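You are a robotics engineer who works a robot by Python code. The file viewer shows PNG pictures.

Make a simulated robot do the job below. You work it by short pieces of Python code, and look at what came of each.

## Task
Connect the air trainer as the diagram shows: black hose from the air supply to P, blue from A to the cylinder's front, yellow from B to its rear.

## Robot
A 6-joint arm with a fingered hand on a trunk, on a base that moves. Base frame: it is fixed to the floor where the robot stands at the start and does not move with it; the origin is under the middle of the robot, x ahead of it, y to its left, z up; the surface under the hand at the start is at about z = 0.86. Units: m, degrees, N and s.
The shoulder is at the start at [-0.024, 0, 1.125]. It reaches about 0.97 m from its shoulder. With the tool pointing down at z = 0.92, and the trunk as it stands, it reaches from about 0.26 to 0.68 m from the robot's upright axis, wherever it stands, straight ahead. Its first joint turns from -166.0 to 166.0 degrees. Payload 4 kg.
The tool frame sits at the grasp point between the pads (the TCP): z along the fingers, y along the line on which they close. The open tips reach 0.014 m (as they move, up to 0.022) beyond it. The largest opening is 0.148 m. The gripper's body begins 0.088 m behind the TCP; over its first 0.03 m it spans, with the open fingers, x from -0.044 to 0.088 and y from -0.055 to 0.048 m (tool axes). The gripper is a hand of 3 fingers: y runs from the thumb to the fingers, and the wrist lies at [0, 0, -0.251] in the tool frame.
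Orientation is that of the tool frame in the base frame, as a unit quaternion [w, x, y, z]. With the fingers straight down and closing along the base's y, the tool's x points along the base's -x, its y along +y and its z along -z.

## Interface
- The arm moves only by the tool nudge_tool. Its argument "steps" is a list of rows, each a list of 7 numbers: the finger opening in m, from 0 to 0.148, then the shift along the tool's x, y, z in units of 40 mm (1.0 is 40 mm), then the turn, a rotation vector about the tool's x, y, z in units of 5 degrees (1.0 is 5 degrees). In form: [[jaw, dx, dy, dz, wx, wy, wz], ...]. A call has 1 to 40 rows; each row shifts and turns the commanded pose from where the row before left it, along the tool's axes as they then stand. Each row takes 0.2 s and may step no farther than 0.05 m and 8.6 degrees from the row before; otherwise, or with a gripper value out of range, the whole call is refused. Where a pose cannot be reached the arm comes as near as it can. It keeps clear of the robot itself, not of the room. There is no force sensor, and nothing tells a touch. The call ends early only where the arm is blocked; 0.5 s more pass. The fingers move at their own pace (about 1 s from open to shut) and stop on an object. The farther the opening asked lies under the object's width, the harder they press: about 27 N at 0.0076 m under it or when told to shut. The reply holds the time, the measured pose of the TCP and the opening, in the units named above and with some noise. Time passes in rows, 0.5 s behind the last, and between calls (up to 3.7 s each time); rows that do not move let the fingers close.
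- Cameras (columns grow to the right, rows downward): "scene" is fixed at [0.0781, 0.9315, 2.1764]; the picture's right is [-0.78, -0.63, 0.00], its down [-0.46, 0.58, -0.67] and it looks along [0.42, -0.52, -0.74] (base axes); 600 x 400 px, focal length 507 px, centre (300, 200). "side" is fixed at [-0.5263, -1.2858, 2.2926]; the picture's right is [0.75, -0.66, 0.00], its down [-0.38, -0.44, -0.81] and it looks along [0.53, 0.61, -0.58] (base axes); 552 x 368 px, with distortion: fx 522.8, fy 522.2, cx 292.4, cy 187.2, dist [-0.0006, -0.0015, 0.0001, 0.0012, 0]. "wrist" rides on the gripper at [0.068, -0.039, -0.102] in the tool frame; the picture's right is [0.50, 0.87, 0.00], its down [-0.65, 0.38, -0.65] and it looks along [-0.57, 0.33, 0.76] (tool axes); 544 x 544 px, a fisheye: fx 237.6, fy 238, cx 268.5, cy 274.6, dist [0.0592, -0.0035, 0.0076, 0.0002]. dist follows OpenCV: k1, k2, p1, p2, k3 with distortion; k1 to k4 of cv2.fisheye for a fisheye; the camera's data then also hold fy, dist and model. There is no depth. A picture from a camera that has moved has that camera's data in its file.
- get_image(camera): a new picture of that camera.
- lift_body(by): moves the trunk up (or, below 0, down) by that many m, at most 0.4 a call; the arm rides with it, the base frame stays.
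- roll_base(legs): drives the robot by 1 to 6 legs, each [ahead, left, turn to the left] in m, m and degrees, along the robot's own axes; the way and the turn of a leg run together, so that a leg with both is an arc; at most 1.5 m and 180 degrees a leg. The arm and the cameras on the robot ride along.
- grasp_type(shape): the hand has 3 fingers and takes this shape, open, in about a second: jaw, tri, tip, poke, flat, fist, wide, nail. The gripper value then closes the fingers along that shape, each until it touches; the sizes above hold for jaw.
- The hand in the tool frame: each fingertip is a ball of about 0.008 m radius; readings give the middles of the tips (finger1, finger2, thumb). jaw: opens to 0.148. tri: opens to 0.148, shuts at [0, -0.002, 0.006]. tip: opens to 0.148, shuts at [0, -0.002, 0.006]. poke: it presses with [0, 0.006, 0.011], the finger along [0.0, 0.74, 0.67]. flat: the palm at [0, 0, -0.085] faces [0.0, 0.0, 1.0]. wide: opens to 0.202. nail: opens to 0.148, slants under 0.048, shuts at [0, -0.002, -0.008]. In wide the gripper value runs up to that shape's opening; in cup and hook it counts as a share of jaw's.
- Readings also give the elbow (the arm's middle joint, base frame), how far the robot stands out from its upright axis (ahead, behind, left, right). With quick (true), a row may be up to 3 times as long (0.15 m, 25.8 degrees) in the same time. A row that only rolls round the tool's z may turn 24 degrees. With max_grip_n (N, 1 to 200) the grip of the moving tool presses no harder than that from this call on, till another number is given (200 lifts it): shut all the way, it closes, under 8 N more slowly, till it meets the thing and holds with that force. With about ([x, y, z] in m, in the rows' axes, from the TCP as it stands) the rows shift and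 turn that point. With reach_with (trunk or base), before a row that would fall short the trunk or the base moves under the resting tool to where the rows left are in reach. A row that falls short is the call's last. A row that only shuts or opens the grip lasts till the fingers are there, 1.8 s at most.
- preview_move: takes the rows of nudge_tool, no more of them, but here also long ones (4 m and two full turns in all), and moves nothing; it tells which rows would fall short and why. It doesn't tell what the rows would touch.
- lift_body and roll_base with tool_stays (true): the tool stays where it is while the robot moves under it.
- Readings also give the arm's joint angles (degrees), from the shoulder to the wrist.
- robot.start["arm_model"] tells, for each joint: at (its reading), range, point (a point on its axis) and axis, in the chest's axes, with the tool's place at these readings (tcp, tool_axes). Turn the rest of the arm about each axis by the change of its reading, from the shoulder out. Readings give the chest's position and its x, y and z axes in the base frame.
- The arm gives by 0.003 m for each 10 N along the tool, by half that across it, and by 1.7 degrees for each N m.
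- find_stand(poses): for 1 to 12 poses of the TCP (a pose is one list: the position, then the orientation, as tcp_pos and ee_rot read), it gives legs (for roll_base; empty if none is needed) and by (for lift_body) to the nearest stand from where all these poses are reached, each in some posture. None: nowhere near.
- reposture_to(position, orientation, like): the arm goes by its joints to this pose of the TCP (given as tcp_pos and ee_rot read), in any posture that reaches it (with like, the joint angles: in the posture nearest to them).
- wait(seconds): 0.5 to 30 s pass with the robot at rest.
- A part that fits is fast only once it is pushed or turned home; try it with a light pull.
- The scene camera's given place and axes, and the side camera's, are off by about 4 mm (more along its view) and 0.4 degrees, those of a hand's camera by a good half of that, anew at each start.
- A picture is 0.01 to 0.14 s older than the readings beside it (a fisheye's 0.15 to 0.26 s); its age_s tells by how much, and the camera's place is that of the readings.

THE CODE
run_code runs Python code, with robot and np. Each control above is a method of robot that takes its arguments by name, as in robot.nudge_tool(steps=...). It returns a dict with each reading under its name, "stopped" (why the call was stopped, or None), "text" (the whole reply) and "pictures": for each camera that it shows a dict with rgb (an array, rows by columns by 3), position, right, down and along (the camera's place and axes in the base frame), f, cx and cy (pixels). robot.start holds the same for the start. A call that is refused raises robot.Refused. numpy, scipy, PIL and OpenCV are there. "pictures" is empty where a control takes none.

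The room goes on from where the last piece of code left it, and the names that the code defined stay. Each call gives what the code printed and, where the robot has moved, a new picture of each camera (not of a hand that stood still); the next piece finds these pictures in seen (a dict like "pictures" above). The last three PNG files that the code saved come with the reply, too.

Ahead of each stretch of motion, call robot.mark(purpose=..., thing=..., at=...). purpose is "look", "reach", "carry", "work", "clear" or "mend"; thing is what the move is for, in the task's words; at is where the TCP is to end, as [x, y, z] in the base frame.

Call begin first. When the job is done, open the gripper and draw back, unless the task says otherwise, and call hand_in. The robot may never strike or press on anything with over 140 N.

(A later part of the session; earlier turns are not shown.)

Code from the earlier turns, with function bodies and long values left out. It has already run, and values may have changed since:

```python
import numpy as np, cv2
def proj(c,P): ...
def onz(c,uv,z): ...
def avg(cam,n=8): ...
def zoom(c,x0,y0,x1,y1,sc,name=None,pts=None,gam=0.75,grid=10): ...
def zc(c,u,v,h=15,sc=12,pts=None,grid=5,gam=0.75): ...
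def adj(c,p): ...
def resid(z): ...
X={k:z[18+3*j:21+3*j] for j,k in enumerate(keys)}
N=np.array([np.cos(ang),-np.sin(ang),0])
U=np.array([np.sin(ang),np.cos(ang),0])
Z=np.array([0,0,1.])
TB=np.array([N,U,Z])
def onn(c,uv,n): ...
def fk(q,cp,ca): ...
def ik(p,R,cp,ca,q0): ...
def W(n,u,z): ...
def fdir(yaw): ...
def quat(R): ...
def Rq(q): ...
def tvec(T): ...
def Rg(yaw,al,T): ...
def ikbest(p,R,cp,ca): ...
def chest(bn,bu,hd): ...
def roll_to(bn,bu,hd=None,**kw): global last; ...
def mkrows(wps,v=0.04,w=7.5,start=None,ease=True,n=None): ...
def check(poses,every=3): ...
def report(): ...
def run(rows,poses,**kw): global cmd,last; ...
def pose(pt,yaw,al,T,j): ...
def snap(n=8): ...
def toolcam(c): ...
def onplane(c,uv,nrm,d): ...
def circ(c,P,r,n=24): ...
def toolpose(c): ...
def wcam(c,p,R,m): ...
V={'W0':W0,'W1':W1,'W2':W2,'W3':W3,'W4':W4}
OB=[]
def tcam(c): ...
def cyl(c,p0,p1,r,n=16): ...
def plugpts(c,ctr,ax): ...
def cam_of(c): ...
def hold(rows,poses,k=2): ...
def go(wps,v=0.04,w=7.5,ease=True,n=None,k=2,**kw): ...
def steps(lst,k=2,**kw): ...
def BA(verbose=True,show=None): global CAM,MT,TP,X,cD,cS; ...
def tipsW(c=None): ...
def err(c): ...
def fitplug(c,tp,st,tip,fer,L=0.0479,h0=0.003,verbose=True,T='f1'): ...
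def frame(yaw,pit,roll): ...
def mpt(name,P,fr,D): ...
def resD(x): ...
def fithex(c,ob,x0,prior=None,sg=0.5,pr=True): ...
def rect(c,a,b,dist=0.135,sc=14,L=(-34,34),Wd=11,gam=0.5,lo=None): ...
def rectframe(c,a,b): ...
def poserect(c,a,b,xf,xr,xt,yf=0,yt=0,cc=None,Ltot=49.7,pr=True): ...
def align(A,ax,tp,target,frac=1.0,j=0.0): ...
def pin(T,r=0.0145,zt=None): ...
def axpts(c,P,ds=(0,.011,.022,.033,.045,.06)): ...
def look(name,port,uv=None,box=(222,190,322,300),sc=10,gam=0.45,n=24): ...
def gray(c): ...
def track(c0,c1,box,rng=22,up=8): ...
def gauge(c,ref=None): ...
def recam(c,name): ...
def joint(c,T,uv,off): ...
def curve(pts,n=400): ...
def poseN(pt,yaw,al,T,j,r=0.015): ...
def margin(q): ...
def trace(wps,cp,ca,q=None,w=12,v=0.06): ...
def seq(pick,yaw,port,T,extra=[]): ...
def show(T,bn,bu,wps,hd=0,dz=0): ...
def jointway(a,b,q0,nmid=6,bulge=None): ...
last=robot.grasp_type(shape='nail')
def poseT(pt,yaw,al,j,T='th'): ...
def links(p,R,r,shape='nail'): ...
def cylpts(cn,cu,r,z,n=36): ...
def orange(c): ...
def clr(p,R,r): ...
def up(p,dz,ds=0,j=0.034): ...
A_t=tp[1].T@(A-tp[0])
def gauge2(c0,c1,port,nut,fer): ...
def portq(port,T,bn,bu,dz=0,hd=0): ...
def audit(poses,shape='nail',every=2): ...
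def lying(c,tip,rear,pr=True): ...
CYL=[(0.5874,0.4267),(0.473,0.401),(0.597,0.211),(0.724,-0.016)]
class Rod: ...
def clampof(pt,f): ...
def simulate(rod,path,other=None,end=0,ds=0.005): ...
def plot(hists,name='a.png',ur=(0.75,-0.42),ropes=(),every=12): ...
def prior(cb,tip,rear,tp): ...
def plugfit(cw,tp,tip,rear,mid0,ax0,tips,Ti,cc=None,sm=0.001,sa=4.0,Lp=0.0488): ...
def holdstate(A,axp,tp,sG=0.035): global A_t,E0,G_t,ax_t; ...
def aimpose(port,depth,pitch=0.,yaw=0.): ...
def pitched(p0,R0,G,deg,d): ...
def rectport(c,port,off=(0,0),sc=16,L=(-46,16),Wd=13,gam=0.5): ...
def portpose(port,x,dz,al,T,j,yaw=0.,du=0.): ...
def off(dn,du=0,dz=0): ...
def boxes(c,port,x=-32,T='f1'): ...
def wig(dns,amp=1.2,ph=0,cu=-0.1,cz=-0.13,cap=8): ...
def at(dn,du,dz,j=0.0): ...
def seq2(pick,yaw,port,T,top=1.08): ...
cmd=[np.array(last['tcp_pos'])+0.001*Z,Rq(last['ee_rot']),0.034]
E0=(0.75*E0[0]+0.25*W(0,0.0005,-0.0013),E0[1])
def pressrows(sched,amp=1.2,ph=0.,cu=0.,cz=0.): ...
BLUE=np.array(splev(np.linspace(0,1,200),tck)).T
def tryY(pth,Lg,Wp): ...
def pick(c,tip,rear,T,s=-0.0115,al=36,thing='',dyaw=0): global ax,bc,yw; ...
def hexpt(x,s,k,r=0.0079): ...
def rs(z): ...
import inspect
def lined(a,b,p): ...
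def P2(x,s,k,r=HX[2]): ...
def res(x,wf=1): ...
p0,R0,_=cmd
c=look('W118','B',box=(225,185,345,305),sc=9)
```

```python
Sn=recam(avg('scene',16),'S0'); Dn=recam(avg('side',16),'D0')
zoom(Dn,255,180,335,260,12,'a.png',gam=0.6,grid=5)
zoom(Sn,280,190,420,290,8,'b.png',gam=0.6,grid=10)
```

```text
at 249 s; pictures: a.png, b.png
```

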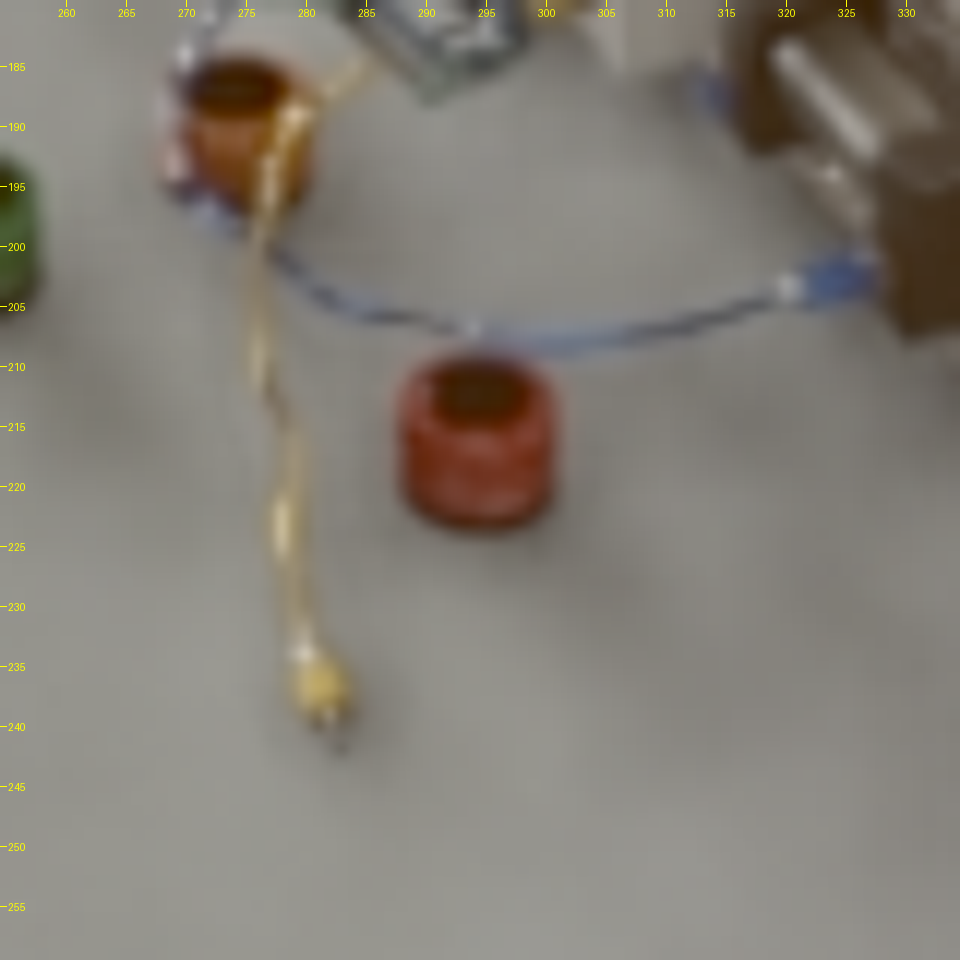

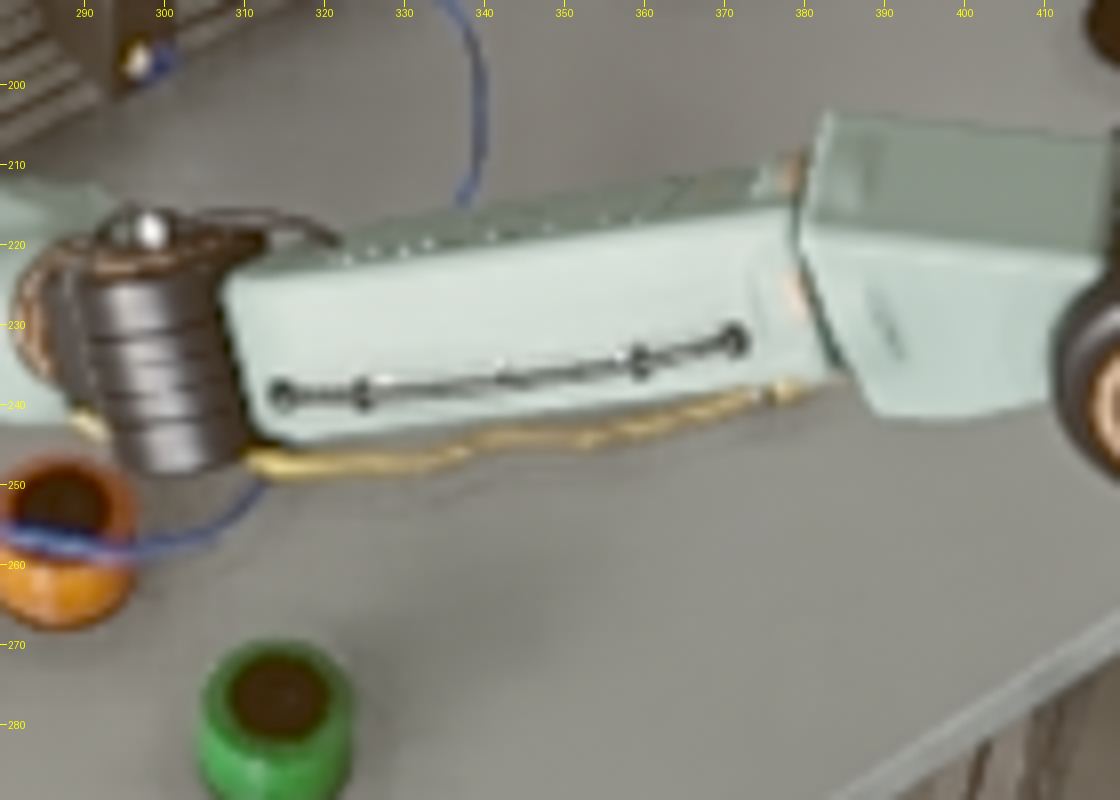

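```python
for nm,px in(('ferrule',(279.8,233.7)),('body',(281.2,236.8)),('tip',(282.8,241.8)),('h1',(279.2,228)),('h2',(278.2,222))): print(nm,TB@onz(Dn,px,0.8675))
print('scene ferrule',TB@onz(Sn,(374,239),0.8675),TB@onz(Sn,(378,238.5),0.8675))
bc=onz(Dn,(281.2,236.9),0.8675); d=onz(Dn,(282.8,241.8),0.8675)-onz(Dn,(279.8,233.7),0.8675); yw=np.degrees(np.arctan2(d@U,d@N)); print('yaw',yw)
ax=fdir(yw); pt=bc-0.0105*ax; pt[2]=0.8691
hb=poseN(pt+0.010*Z,yw,36,'th',0.034)
OR=[0.595,0.211,0.029,0.8995]; print(clr(hb[0],hb[1],0.025)); print(links(hb[0],hb[1],0.025))
p1,R1,_=cmd
rel=[(p1-0.002*N,R1,0.012),(p1-0.007*N+0.002*Z,R1,0.022)]
w1=(p1-0.016*N+0.018*Z,R1,0.028); w2=(p1-0.04*N+0.06*Z,R1,0.03)
ha=(hb[0]+0.055*Z-0.012*ax,hb[1],0.034)
mid=jointway(w2,ha+([-9,22,0,82,-30,88,-48],),last['joint angles'],bulge=0.03*Z,nmid=5)
rows,poses=mkrows([w1,w2]+mid+[hb],v=0.028,w=8.4,start=rel[-1]); print(len(rows)); audit(poses)
print(TB@cmd[0]); print(links(rel[1][0],R1,0.019))
```

```text
ferrule [0.4986 0.141  0.8675]
body [0.4961 0.1207 0.8675]
tip [0.4898 0.0896 0.8675]
h1 [0.5109 0.1757 0.8675]
h2 [0.5227 0.214  0.8675]
scene ferrule [0.4965 0.1435 0.8675] [0.4907 0.1316 0.8675]
yaw -99.79839573750981
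{'th': 109.8, 'f1': 101.2, 'f2': 24.9}
{'th': array([[0.4932, 0.1045, 0.8982],
       [0.4907, 0.0902, 0.9156],
       [0.4915, 0.0945, 0.9489]]), 'f1': array([[0.477 , 0.1381, 0.8762],
       [0.4603, 0.1533, 0.8741],
       [0.4507, 0.1791, 0.8933]]), 'f2': array([[0.5197, 0.1307, 0.8762],
       [0.5405, 0.1395, 0.8741],
       [0.5583, 0.1606, 0.8933]])}
qa [-27.  27.   0.  76. -62.  45. 145.] qb [-12.  22.   0.  85. -30.  86. -43.] 0.0 0.0
32
0 [0.69  0.399 0.93 ] lean 50 minz 0.913 maxn 0.715 cam [0.64 0.47 1.03] [-25  34   0  72 -65  41 148] 0.0
2 [0.679 0.399 0.949] lean 50 minz 0.931 maxn 0.707 cam [0.63 0.47 1.05] [-26  32   0  74 -64  42 147] 0.0
4 [0.661 0.399 0.983] lean 50 minz 0.965 maxn 0.689 cam [0.62 0.47 1.08] [-27  28   0  75 -62  45 145] 0.0
6 [0.644 0.383 0.99 ] lean 47 minz 0.967 maxn 0.675 cam [0.6  0.47 1.07] [-28  26   0  75 -57  50 128] 0.0
8 [0.631 0.353 0.993] lean 45 minz 0.965 maxn 0.664 cam [0.58 0.45 1.06] [-27  24   0  76 -54  56 110] 0.0
10 [0.616 0.327 0.993] lean 42 minz 0.964 maxn 0.649 cam [0.56 0.43 1.05] [-27  23   0  77 -51  61  92] 0.0
12 [0.601 0.302 0.992] lean 40 minz 0.966 maxn 0.633 cam [0.54 0.41 1.03] [-26  22   0  77 -48  66  75] 0.0
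14 [0.586 0.277 0.991] lean 37 minz 0.971 maxn 0.614 cam [0.51 0.38 1.03] [-25  22   0  78 -45  70  58] 0.0
16 [0.571 0.253 0.985] lean 36 minz 0.973 maxn 0.600 cam [0.49 0.35 1.02] [-23  21   0  78 -42  74  41] 0.0
18 [0.556 0.228 0.979] lean 35 minz 0.959 maxn 0.599 cam [0.47 0.31 1.02] [-22  21   0  79 -40  78  24] 0.0
20 [0.541 0.204 0.97 ] lean 34 minz 0.947 maxn 0.598 cam [0.45 0.28 1.03] [-19  21   0  80 -37  80   7] 0.0
22 [0.527 0.18  0.959] lean 34 minz 0.936 maxn 0.593 cam [0.44 0.24 1.03] [-17  21   0  82 -35  83  -9] 0.0
24 [0.509 0.153 0.949] lean 34 minz 0.930 maxn 0.581 cam [0.43 0.2  1.04] [-14  20   0  84 -32  84 -27] 0.0
26 [0.498 0.133 0.934] lean 36 minz 0.922 maxn 0.570 cam [0.43 0.17 1.04] [-12  22   0  85 -30  86 -42] 0.0
28 [0.496 0.124 0.907] lean 36 minz 0.895 maxn 0.567 cam [0.43 0.16 1.01] [-11  23   0  88 -30  83 -42] 0.0
30 [0.496 0.121 0.883] lean 36 minz 0.871 maxn 0.567 cam [0.43 0.16 0.99] [-11  24   0  90 -31  80 -41] 0.0
31 [0.496 0.12  0.877] lean 36 minz 0.865 maxn 0.567 cam [0.43 0.16 0.98] [-11  25   0  90 -31  79 -40] 0.0
max joint step 9.7
[0.6991 0.3987 0.9242]
{'th': array([[0.6814, 0.4163, 0.9243],
       [0.6718, 0.4363, 0.9198],
       [0.6449, 0.4546, 0.932 ]]), 'f1': array([[0.6981, 0.3979, 0.9459],
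       [0.7081, 0.3966, 0.9662],
       [0.6974, 0.3971, 0.9993]]), 'f2': array([[0.6784, 0.3835, 0.9238],
       [0.6654, 0.3656, 0.9187],
       [0.6356, 0.3522, 0.9304]])}
at 249 s; pictures: none, as the robot has not moved
```

```python
robot.mark(purpose="clear",thing="yellow hose at B",at=rel[-1][0].tolist())
steps(rel,k=0,max_grip_n=6)
robot.mark(purpose="reach",thing="free end of the yellow hose",at=hb[0].tolist())
rows,poses=mkrows([w1,w2]+mid+[hb],v=0.028,w=8.4); rows,poses=hold(rows,poses,2); run(rows,poses)
W119=c=snap(16); print(tipsW(c)); cc=cam_of(c)
zoom(c,205,195,335,325,8,'a.png',gam=0.5,grid=5,pts=proj(cc,[bc+s*ax for s in(-0.0227,-0.011,0,0.011,0.026)]))
```

```text
t 249.4 stopped None tcp(nuz) [0.6936 0.4004 0.925 ] err(nuz)mm [ 1.5  1.7 -1.2] rot err [-0.16  0.12 -0.08]
 grip 0.0178 tips [[0.012, 0.0072, -0.0109], [-0.0157, 0.0101, -0.0078], [0.0002, -0.0177, -0.0075]] r [14.  18.7 17.7] q [-24.8, 35.1, 0.0, 71.0, -63.9, 41.2, 146.7]
t 256.3 stopped None tcp(nuz) [0.4978 0.1213 0.8759] err(nuz)mm [ 2.   1.5 -1.1] rot err [-0.13  0.16 -0.22]
 grip 0.033 tips [[0.0204, 0.012, -0.007], [-0.0212, 0.0119, -0.0084], [0.0002, -0.0244, -0.0081]] r [23.7 24.3 24.4] q [-10.8, 25.5, 0.0, 89.1, -30.9, 79.5, -40.4]
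[[0.4801 0.1376 0.8738]
 [0.5212 0.1311 0.8749]
 [0.495  0.1058 0.8962]]
at 256 s; pictures: scene, wrist, side, a.png
```

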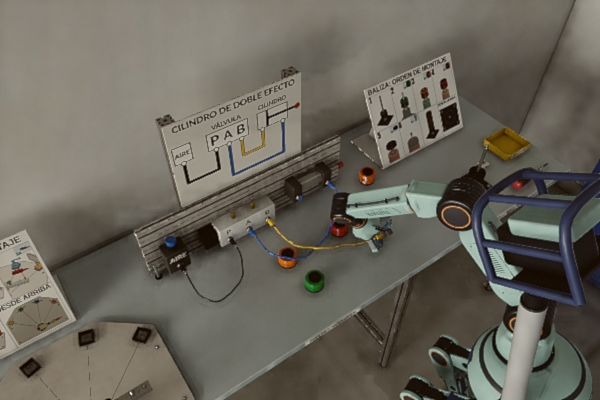

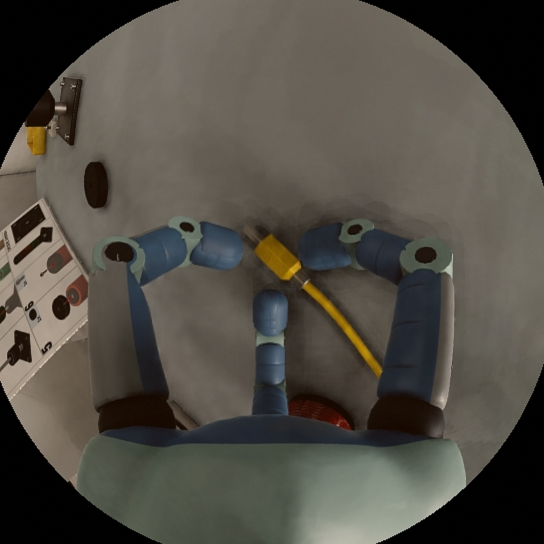

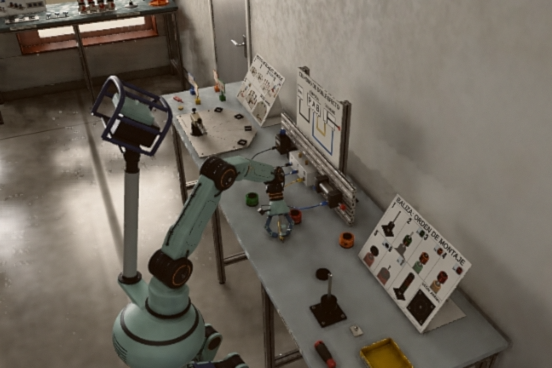

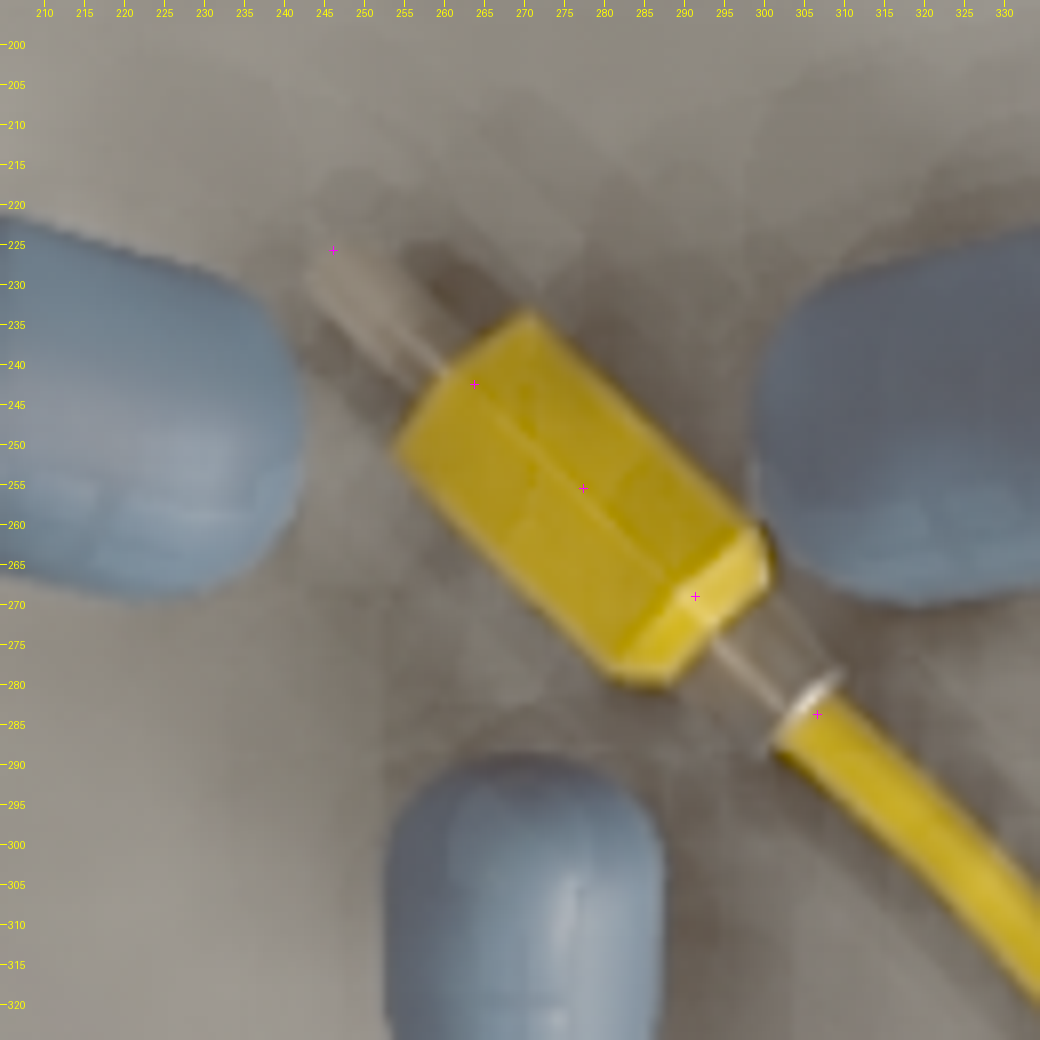

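```python
W120=pick(W119,(245,226.3),(306,284),'th',s=-0.0103,al=36,thing='free end of the yellow hose')
```

```text
tip [0.4922 0.0938 0.8675] rear [0.5001 0.1422 0.8675] L 49.0 yaw -99.3
shift [-0.0015 -0.0012 -0.0095]
t 259.3 stopped None tcp(nuz) [0.4957 0.1198 0.8683] err(nuz)mm [1.3 1.2 0.8] rot err [-0.1   0.22 -0.13]
 grip 0.0142 tips [[0.0126, 0.0066, -0.009], [-0.0134, 0.0059, -0.0096], [-0.0008, -0.0132, -0.0105]] r [14.2 14.6 13.2] q [-10.8, 25.8, 0.0, 90.2, -31.2, 78.2, -40.0]
[[0.4857 0.1317 0.8706]
 [0.5113 0.1273 0.8715]
 [0.4964 0.1146 0.8835]]
at 259 s; pictures: scene, wrist, side, a.png
```

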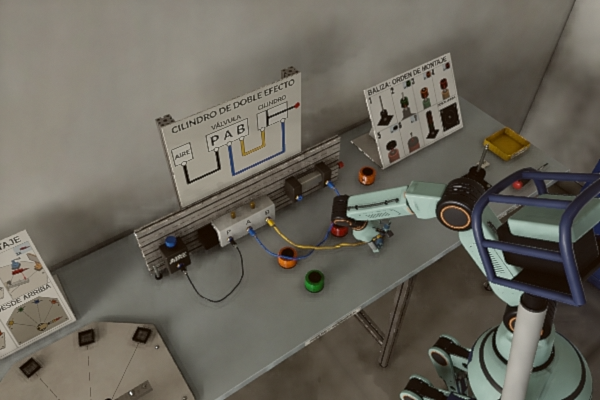

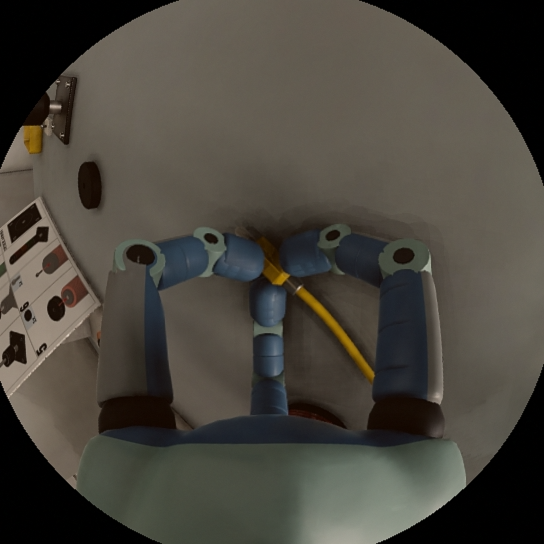

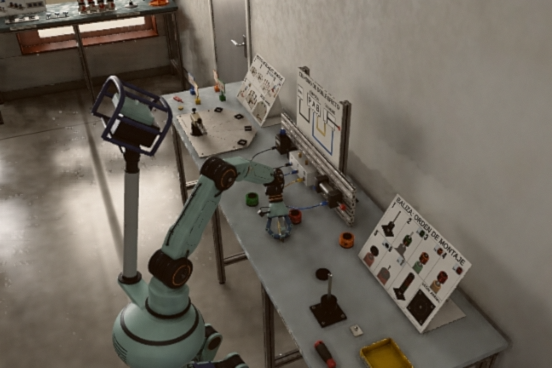

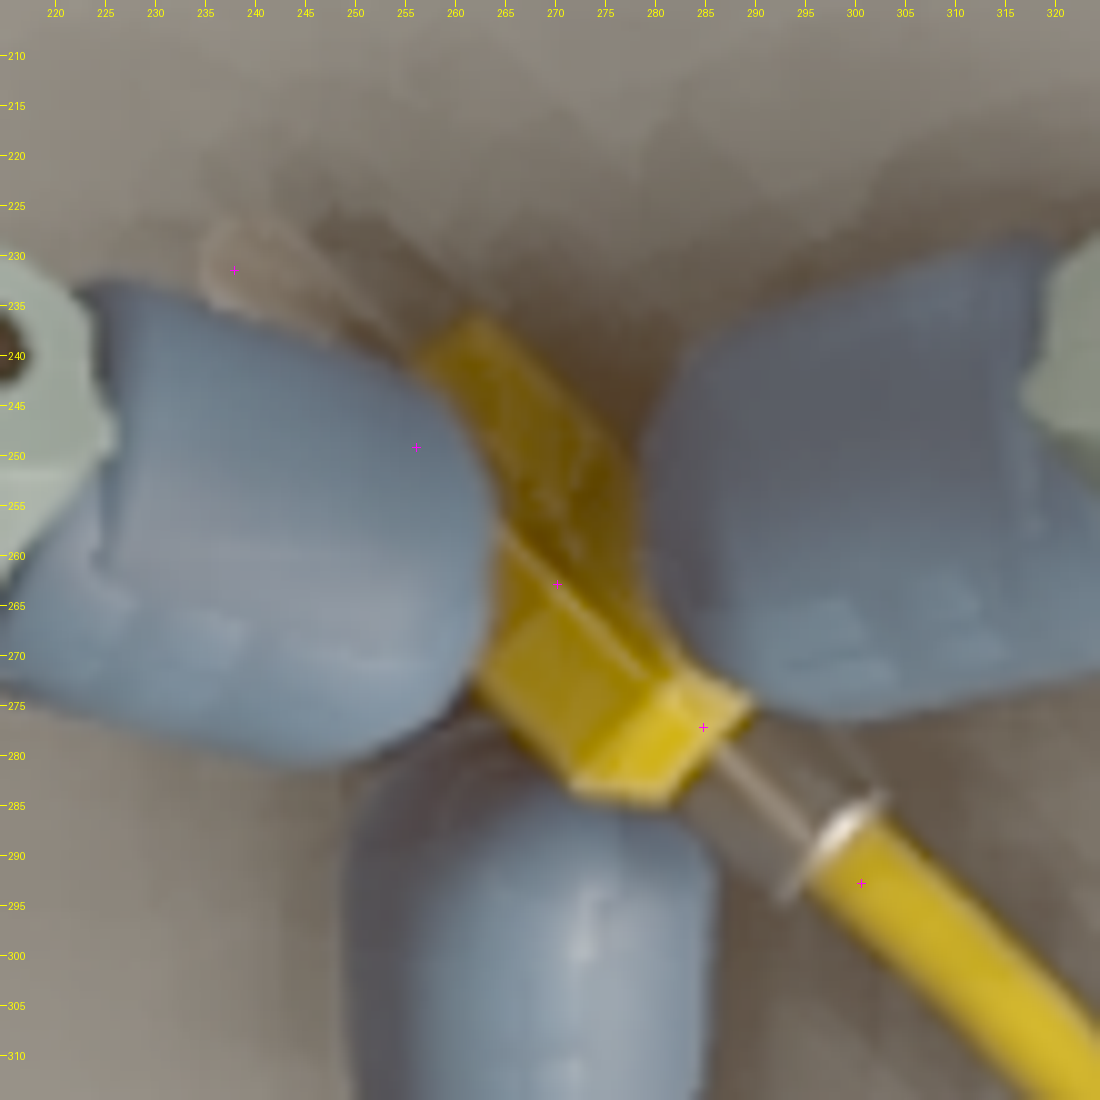

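```python
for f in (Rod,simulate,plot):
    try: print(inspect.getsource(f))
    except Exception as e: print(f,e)
print(CYL); print(BLUE)
Sn=recam(avg('scene',16),'S0'); zoom(Sn,250,200,400,280,7,'a.png',gam=0.6,grid=10)
```

```text
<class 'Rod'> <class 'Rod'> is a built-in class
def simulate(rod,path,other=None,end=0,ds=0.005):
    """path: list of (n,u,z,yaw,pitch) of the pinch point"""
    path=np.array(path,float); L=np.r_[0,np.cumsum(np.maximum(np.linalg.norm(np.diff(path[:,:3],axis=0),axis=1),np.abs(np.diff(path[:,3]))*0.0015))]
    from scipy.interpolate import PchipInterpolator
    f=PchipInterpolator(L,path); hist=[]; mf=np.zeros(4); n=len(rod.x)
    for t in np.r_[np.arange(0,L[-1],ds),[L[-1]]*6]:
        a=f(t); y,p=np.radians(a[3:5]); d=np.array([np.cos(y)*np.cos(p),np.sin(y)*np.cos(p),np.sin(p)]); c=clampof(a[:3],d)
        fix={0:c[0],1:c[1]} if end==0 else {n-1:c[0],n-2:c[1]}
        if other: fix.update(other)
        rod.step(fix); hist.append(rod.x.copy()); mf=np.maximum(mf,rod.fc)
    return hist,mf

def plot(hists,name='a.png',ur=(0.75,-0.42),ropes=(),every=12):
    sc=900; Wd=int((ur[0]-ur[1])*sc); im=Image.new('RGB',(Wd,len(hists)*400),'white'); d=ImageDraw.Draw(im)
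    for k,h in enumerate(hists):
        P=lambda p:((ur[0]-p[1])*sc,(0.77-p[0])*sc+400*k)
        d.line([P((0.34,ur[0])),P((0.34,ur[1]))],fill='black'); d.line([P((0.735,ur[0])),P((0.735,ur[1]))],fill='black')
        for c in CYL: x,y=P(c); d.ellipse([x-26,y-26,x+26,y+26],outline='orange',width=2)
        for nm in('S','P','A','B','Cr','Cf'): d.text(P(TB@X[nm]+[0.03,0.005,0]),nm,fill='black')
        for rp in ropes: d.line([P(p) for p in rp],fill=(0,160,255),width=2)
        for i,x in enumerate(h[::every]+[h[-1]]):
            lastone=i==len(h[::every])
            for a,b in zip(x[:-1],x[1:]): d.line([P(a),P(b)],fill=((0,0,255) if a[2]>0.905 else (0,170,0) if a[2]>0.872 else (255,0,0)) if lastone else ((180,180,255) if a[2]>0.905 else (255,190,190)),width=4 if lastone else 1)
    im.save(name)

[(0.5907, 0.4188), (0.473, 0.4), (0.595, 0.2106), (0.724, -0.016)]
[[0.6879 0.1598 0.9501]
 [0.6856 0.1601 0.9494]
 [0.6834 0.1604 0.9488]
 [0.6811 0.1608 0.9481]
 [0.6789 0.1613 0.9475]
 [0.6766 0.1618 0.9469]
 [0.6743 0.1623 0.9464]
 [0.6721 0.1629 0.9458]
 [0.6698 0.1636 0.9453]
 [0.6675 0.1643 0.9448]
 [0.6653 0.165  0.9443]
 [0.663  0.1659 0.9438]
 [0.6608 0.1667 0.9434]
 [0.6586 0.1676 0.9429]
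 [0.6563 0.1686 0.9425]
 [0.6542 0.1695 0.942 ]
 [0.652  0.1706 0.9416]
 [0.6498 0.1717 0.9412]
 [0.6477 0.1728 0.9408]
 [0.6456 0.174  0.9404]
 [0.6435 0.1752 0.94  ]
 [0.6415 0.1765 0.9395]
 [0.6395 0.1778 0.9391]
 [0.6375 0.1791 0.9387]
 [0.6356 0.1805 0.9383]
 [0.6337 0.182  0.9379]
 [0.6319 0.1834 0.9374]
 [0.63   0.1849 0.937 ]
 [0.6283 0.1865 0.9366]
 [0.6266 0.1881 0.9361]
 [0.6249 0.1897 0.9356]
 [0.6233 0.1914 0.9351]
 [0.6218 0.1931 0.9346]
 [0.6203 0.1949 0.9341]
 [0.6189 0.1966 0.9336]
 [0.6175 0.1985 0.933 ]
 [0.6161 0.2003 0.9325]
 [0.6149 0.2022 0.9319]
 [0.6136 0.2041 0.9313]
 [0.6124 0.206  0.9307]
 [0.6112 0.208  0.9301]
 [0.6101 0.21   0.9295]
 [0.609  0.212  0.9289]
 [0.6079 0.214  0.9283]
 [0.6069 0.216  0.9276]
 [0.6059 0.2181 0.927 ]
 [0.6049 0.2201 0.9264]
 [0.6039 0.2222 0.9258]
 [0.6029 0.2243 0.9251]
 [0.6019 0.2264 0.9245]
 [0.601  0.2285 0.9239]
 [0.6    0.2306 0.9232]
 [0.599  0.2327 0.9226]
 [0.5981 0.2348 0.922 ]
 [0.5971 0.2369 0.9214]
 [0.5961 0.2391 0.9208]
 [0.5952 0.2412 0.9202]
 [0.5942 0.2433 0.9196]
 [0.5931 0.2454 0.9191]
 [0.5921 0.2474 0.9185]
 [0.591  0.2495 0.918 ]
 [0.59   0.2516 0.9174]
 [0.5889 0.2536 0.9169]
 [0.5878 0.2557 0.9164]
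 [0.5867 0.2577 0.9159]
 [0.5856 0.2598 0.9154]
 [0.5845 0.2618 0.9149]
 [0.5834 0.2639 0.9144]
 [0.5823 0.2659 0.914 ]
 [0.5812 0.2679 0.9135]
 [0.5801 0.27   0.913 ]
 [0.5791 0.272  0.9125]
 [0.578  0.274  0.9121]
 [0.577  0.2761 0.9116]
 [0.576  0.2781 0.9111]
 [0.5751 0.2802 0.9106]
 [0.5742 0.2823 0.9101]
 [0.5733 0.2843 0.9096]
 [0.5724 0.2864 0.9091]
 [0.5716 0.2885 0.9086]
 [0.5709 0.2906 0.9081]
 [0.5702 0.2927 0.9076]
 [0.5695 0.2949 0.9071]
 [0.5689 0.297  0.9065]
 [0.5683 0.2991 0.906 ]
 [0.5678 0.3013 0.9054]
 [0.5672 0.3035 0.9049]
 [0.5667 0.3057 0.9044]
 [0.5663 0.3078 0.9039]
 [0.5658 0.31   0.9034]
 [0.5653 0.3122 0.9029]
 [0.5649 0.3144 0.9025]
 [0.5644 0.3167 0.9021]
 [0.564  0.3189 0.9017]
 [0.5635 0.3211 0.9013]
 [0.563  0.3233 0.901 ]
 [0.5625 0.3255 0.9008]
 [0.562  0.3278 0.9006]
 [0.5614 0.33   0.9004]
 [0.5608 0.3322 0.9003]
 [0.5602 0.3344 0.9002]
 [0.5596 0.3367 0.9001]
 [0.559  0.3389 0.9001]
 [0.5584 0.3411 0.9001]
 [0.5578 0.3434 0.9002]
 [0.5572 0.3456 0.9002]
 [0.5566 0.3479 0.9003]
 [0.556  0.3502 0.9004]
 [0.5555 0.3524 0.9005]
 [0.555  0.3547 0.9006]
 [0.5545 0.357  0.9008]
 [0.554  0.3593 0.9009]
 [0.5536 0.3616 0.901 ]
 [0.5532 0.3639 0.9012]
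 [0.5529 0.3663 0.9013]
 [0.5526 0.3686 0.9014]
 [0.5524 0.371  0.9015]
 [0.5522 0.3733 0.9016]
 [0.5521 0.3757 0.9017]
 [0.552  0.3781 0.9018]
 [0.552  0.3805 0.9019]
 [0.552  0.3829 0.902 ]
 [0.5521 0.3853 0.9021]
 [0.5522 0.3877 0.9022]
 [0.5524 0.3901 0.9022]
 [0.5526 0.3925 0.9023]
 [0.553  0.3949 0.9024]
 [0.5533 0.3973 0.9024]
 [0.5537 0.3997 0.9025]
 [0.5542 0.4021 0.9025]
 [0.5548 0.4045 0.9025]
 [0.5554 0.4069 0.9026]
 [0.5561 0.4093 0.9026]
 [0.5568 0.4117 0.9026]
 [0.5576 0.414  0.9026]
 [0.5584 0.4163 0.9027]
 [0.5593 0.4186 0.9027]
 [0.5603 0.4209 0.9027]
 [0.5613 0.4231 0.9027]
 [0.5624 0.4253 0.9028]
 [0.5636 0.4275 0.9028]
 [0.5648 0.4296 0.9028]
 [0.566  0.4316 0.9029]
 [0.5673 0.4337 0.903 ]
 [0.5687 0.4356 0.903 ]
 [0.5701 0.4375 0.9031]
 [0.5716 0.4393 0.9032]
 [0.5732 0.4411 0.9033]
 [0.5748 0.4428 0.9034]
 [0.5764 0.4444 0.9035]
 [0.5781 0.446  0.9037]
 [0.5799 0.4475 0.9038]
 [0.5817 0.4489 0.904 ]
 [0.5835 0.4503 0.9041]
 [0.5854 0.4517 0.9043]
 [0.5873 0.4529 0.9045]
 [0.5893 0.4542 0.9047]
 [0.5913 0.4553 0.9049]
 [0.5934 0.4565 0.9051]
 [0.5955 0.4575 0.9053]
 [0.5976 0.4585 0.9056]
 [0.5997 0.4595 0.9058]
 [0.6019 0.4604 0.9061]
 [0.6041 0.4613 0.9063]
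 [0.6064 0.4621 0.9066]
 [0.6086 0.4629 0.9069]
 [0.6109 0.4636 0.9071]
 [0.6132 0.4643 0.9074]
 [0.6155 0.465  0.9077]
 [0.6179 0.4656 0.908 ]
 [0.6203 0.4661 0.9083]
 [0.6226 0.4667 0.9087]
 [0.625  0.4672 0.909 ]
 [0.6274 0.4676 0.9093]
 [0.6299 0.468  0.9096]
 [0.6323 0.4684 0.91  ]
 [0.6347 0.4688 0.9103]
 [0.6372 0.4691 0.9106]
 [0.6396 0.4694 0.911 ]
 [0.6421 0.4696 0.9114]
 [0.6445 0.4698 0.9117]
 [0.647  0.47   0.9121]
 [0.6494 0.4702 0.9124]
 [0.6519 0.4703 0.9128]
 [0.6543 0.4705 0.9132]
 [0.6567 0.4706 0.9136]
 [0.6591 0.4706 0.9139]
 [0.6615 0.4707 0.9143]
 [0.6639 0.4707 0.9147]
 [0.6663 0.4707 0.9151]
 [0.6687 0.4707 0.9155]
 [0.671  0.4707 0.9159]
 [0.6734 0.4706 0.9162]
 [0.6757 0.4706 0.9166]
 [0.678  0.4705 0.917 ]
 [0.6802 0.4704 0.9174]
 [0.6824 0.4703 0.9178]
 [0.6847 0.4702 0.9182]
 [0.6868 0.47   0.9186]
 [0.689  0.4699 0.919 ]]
at 259 s; pictures: a.png
```

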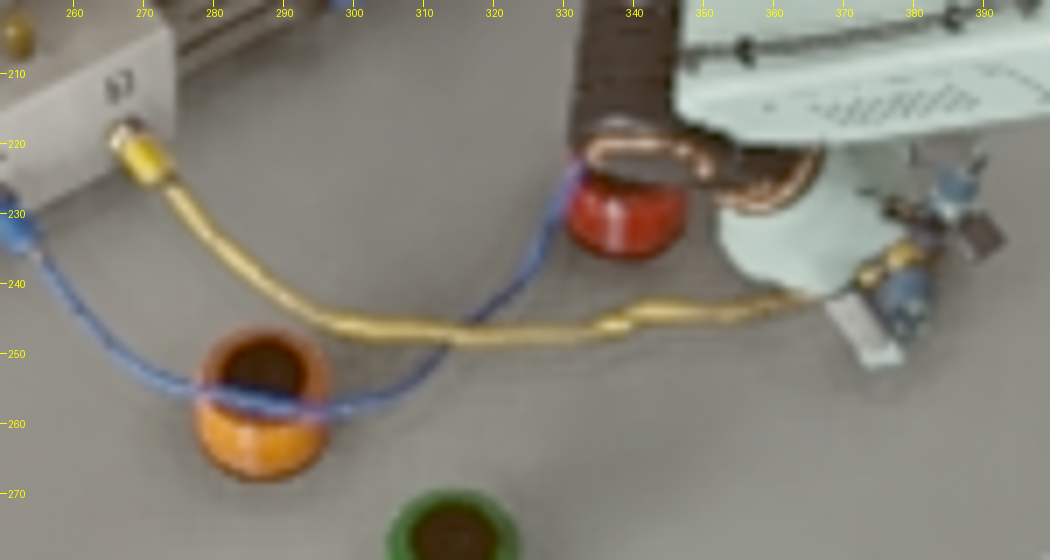

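```python
R=cmd[1]; ptc=cmd[0]+R@pin('th',0.015,-0.008); print(TB@ptc, yw)
cw_=[poseN(ptc+0.012*Z,yw,36,'th',0.0),poseN(W(0.507,0.142,0.925),-92,36,'th',0.0),poseN(W(0.548,0.186,0.982),-56,37,'th',0.0),poseN(W(0.61,0.25,0.982),-18,39,'th',0.0),poseN(W(0.664,0.28,0.954),0,40,'th',0.0)]
rows,poses=mkrows(cw_,v=0.016,w=6.5); print(len(rows)); audit(poses)
mb=min(np.linalg.norm(np.concatenate(list(links(p,R,0.014).values()))[:,None]-BLUE[None],axis=2).min() for p,R,j in poses); print('min finger-blue',mb)
OR=[0.595,0.211,0.029,0.8995]; print('red',min(min(clr(p,R,0.014).values()) for p,R,j in poses))
print(robot.preview_move(steps=rows)['text'])
```

```text
[0.4961 0.1293 0.8696] -99.3048295487442
25
0 [0.494 0.119 0.87 ] lean 36 minz 0.862 maxn 0.558 cam [0.43 0.16 0.98] [-11  25   0  91 -31  78 -40] 0.0
2 [0.495 0.119 0.884] lean 36 minz 0.876 maxn 0.558 cam [0.43 0.16 0.99] [-11  24   0  91 -31  79 -41] 0.0
4 [0.501 0.125 0.909] lean 36 minz 0.901 maxn 0.561 cam [0.43 0.16 1.01] [-12  22   0  89 -33  80 -45] 0.0
6 [0.512 0.136 0.934] lean 36 minz 0.926 maxn 0.566 cam [0.44 0.16 1.04] [-14  20   0  89 -35  80 -51] 0.0
8 [0.527 0.151 0.96 ] lean 37 minz 0.952 maxn 0.569 cam [0.45 0.16 1.07] [-16  17   0  89 -39  78 -60] 0.0
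10 [0.546 0.169 0.978] lean 37 minz 0.969 maxn 0.574 cam [0.47 0.16 1.08] [-18  15   0  89 -42  73 -69] 0.0
12 [0.564 0.188 0.98 ] lean 37 minz 0.972 maxn 0.586 cam [0.49 0.17 1.09] [-18  14   0  90 -45  67 -77] 0.0
14 [0.585 0.212 0.98 ] lean 38 minz 0.971 maxn 0.609 cam [0.52 0.18 1.08] [-19  14   0  91 -47  59 -85] 0.0
16 [0.607 0.235 0.98 ] lean 39 minz 0.971 maxn 0.632 cam [0.55 0.19 1.08] [-18  14   0  91 -48  51 -95] 0.0
18 [0.63  0.253 0.979] lean 39 minz 0.970 maxn 0.656 cam [0.58 0.2  1.08] [ -17   15    0   90  -47   44 -105] 0.0
20 [0.652 0.268 0.968] lean 40 minz 0.959 maxn 0.679 cam [0.61 0.2  1.07] [ -15   18    0   88  -45   38 -113] 0.0
22 [0.668 0.277 0.958] lean 40 minz 0.948 maxn 0.694 cam [0.63 0.21 1.06] [ -14   20    0   87  -42   33 -120] 0.0
24 [0.675 0.28  0.953] lean 40 minz 0.943 maxn 0.701 cam [0.64 0.21 1.06] [ -13   21    0   86  -41   32 -123] 0.0
max joint step 5.6
min finger-blue 0.04619993886427699
red 30.5
every row is in reach
fingertips at the last pose, as now bent (base frame): [[0.715, 0.069, 0.954], [0.723, 0.095, 0.954], [0.732, 0.078, 0.967]]
at 259 s; pictures: scene, wrist, side
```

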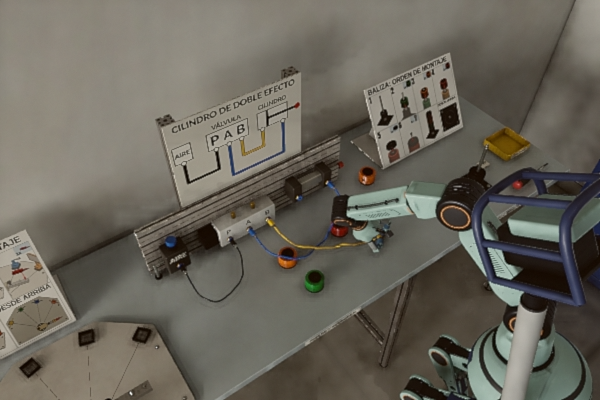

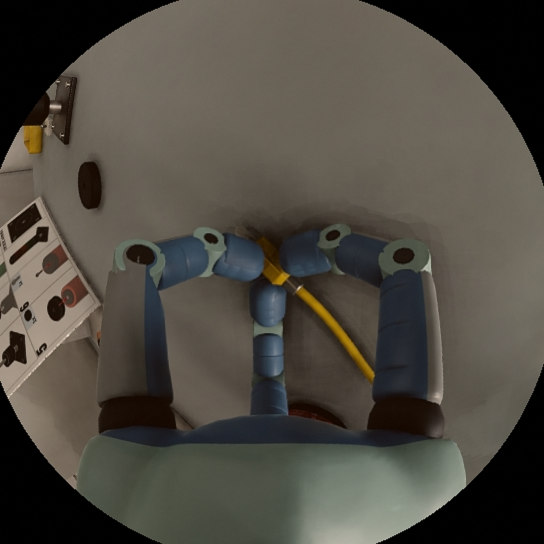

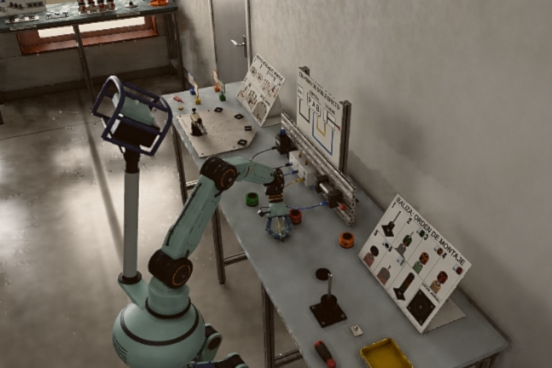

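```python
robot.mark(purpose="carry",thing="yellow hose to the cylinder's rear",at=cw_[-1][0].tolist())
rows,poses=hold(rows,poses,2); run(rows,poses)
c=look('W121','Cr',box=(195,180,325,310),sc=8)
```

```text
t 264.8 stopped None tcp(nuz) [0.6756 0.2802 0.9508] err(nuz)mm [ 0.7  0.2 -1.9] rot err [ 0.13 -0.09 -0.08]
 grip 0.0137 tips [[0.0126, 0.0066, -0.009], [-0.0134, 0.0059, -0.0096], [0.0005, -0.0127, -0.009]] r [14.2 14.6 12.7] q [-13.0, 20.9, 0.0, 85.6, -40.8, 31.6, -122.7]
[[0.664  0.2679 0.9529]
 [0.6642 0.2939 0.9539]
 [0.6788 0.2799 0.9654]] err [ 0.   0.5 -2.4] port px [219.0462 207.3993]
at 265 s; pictures: scene, wrist, side, a.png
```

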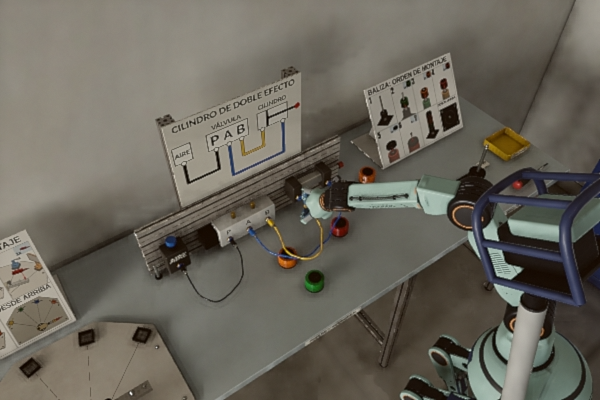

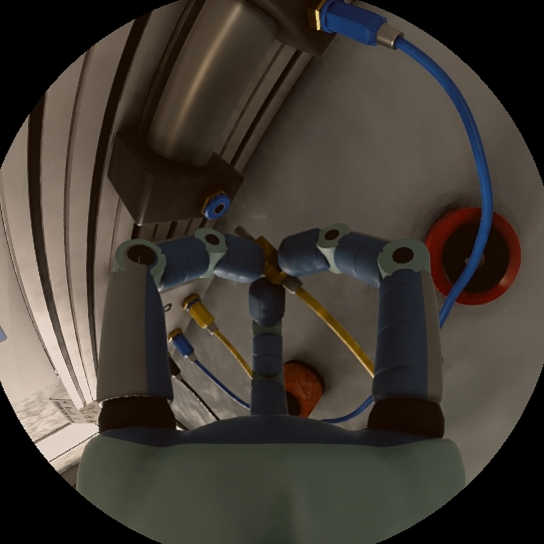

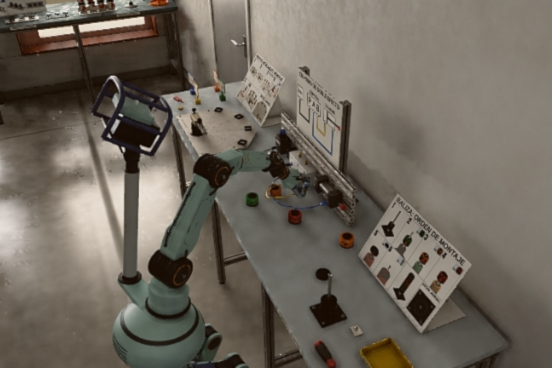

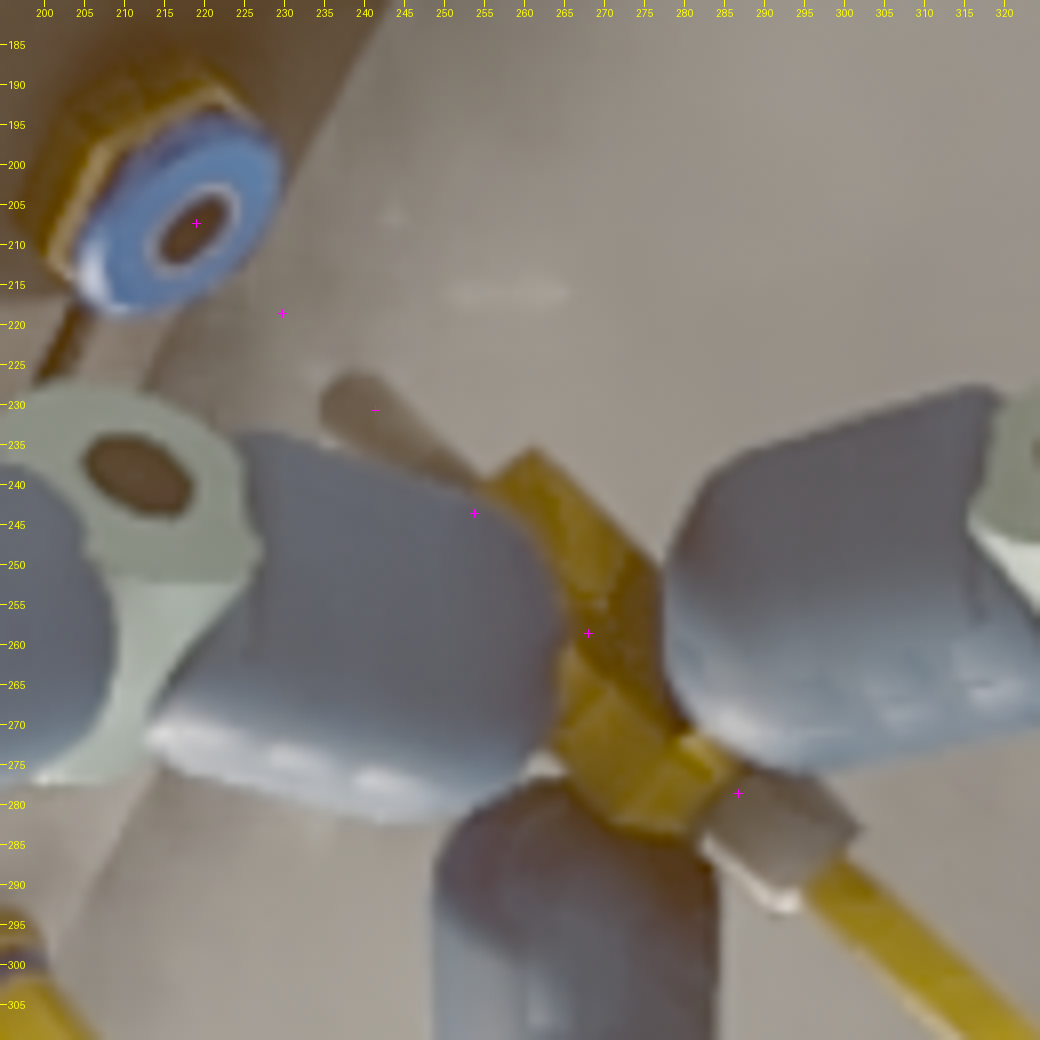

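```python
V['W121']=W121; OB.append(('W121','Cr',(218.7,208.0),0.3)); BA(show=['Cr','Cf'])
cw=CAM['W121']; tp=TP['W121']
mid0,ax0=prior(W120,(236.4,228.1),(298.5,289.6),tp)
A,axp=plugfit(cw,tp,(236,227.3),(297.8,288.7),mid0,ax0,last['fingertips'],2)
holdstate(A,axp,tp,0.037)
w=aimpose('Cr',-0.003,pitch=1.0); print(TB@w[0],TB@cmd[0],'lean',np.degrees(np.arccos(-w[1][2,2])))
for d,pit in((0,0),(0.008,0),(0.0186,3)):
    q=pitched(w[0],w[1],w[0]+w[1]@G_t,pit,d*N); print(d,links(q[0]+E0[0],q[1],0.0135)['th'].tolist())
```

```text
mount [-0.8642 -0.3327  0.92    2.8712 -0.4962 -3.4726] sd [0.3883 0.3013 0.6239 1.3779 1.7205 1.3695] rms 0.4422823332953442
W113 [-0.3 -0.  -0.1  0.   0.  -0. ]
W114 [-0.1 -0.5  0.3 -0.  -0.1 -0.1]
W121 [-0.  -0.2 -0.1  0.   0.  -0.1]
Cf [0.7219 0.1599 0.95  ] [0.6 0.5 0.6]
Cr [0.7219 0.2801 0.9499] [0.6 0.4 0.6]
bench L 48.7
tip [0.7028 0.2792 0.9522] rear [0.6544 0.2801 0.9483] L 48.6 yaw -1.0 pitch 4.6 [-0.2  0.7 -0.2  0.2 -1.2] fingers s,d [(-38.3, 12.8), (-38.6, 14.5), (-22.8, 14.9)]
[0.6909 0.2805 0.9521] [0.6749 0.28   0.9527] lean 36.36243592865899
0 [[0.6971131251329461, 0.2807922840076827, 0.9640808699556429], [0.7115665883420764, 0.2810254723194911, 0.9815535064044891], [0.7106659665689772, 0.2809709973179431, 1.0175228810570465]]
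0.008 [[0.7051131251329462, 0.2807922840076827, 0.9640808699556429], [0.7195665883420765, 0.2810254723194911, 0.9815535064044891], [0.7186659665689772, 0.2809709973179431, 1.0175228810570465]]
0.0186 [[0.7149166711504705, 0.2807922840076827, 0.9648539507308983], [0.7284358792539609, 0.2810254723194911, 0.9830590773568175], [0.7256540001337988, 0.2809709973179431, 1.0189320223298053]]
at 265 s; pictures: none, as the robot has not moved
```

```python
w=aimpose('Cr',-0.003,pitch=2.0)
robot.mark(purpose="carry",thing="yellow hose to the cylinder's rear",at=w[0].tolist())
go([w],v=0.005,w=2,k=2)
c=look('W122','Cr',box=(205,190,315,300),sc=10)
tp=toolpose(c); print('tip pred',TB@(tp[0]+tp[1]@A_t-X['Cr'])*1000)
```

```text
t 266.5 stopped None tcp(nuz) [0.6928 0.2822 0.9491] err(nuz)mm [ 1.9  1.7 -2.5] rot err [0.16 0.11 0.03]
 grip 0.013 tips [[0.0126, 0.0066, -0.009], [-0.0139, 0.0059, -0.0081], [-0.0002, -0.0115, -0.0089]] r [14.2 15.1 11.5] q [-11.4, 23.9, 0.0, 79.2, -31.3, 34.6, -133.4]
[[0.6828 0.2694 0.9522]
 [0.6834 0.296  0.952 ]
 [0.697  0.2824 0.9631]] err [ 2.3  1.8 -2.5] port px [236.2301 224.3911]
tip pred [-0.7444  1.5688 -0.1399]
at 267 s; pictures: scene, wrist, side, a.png
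```

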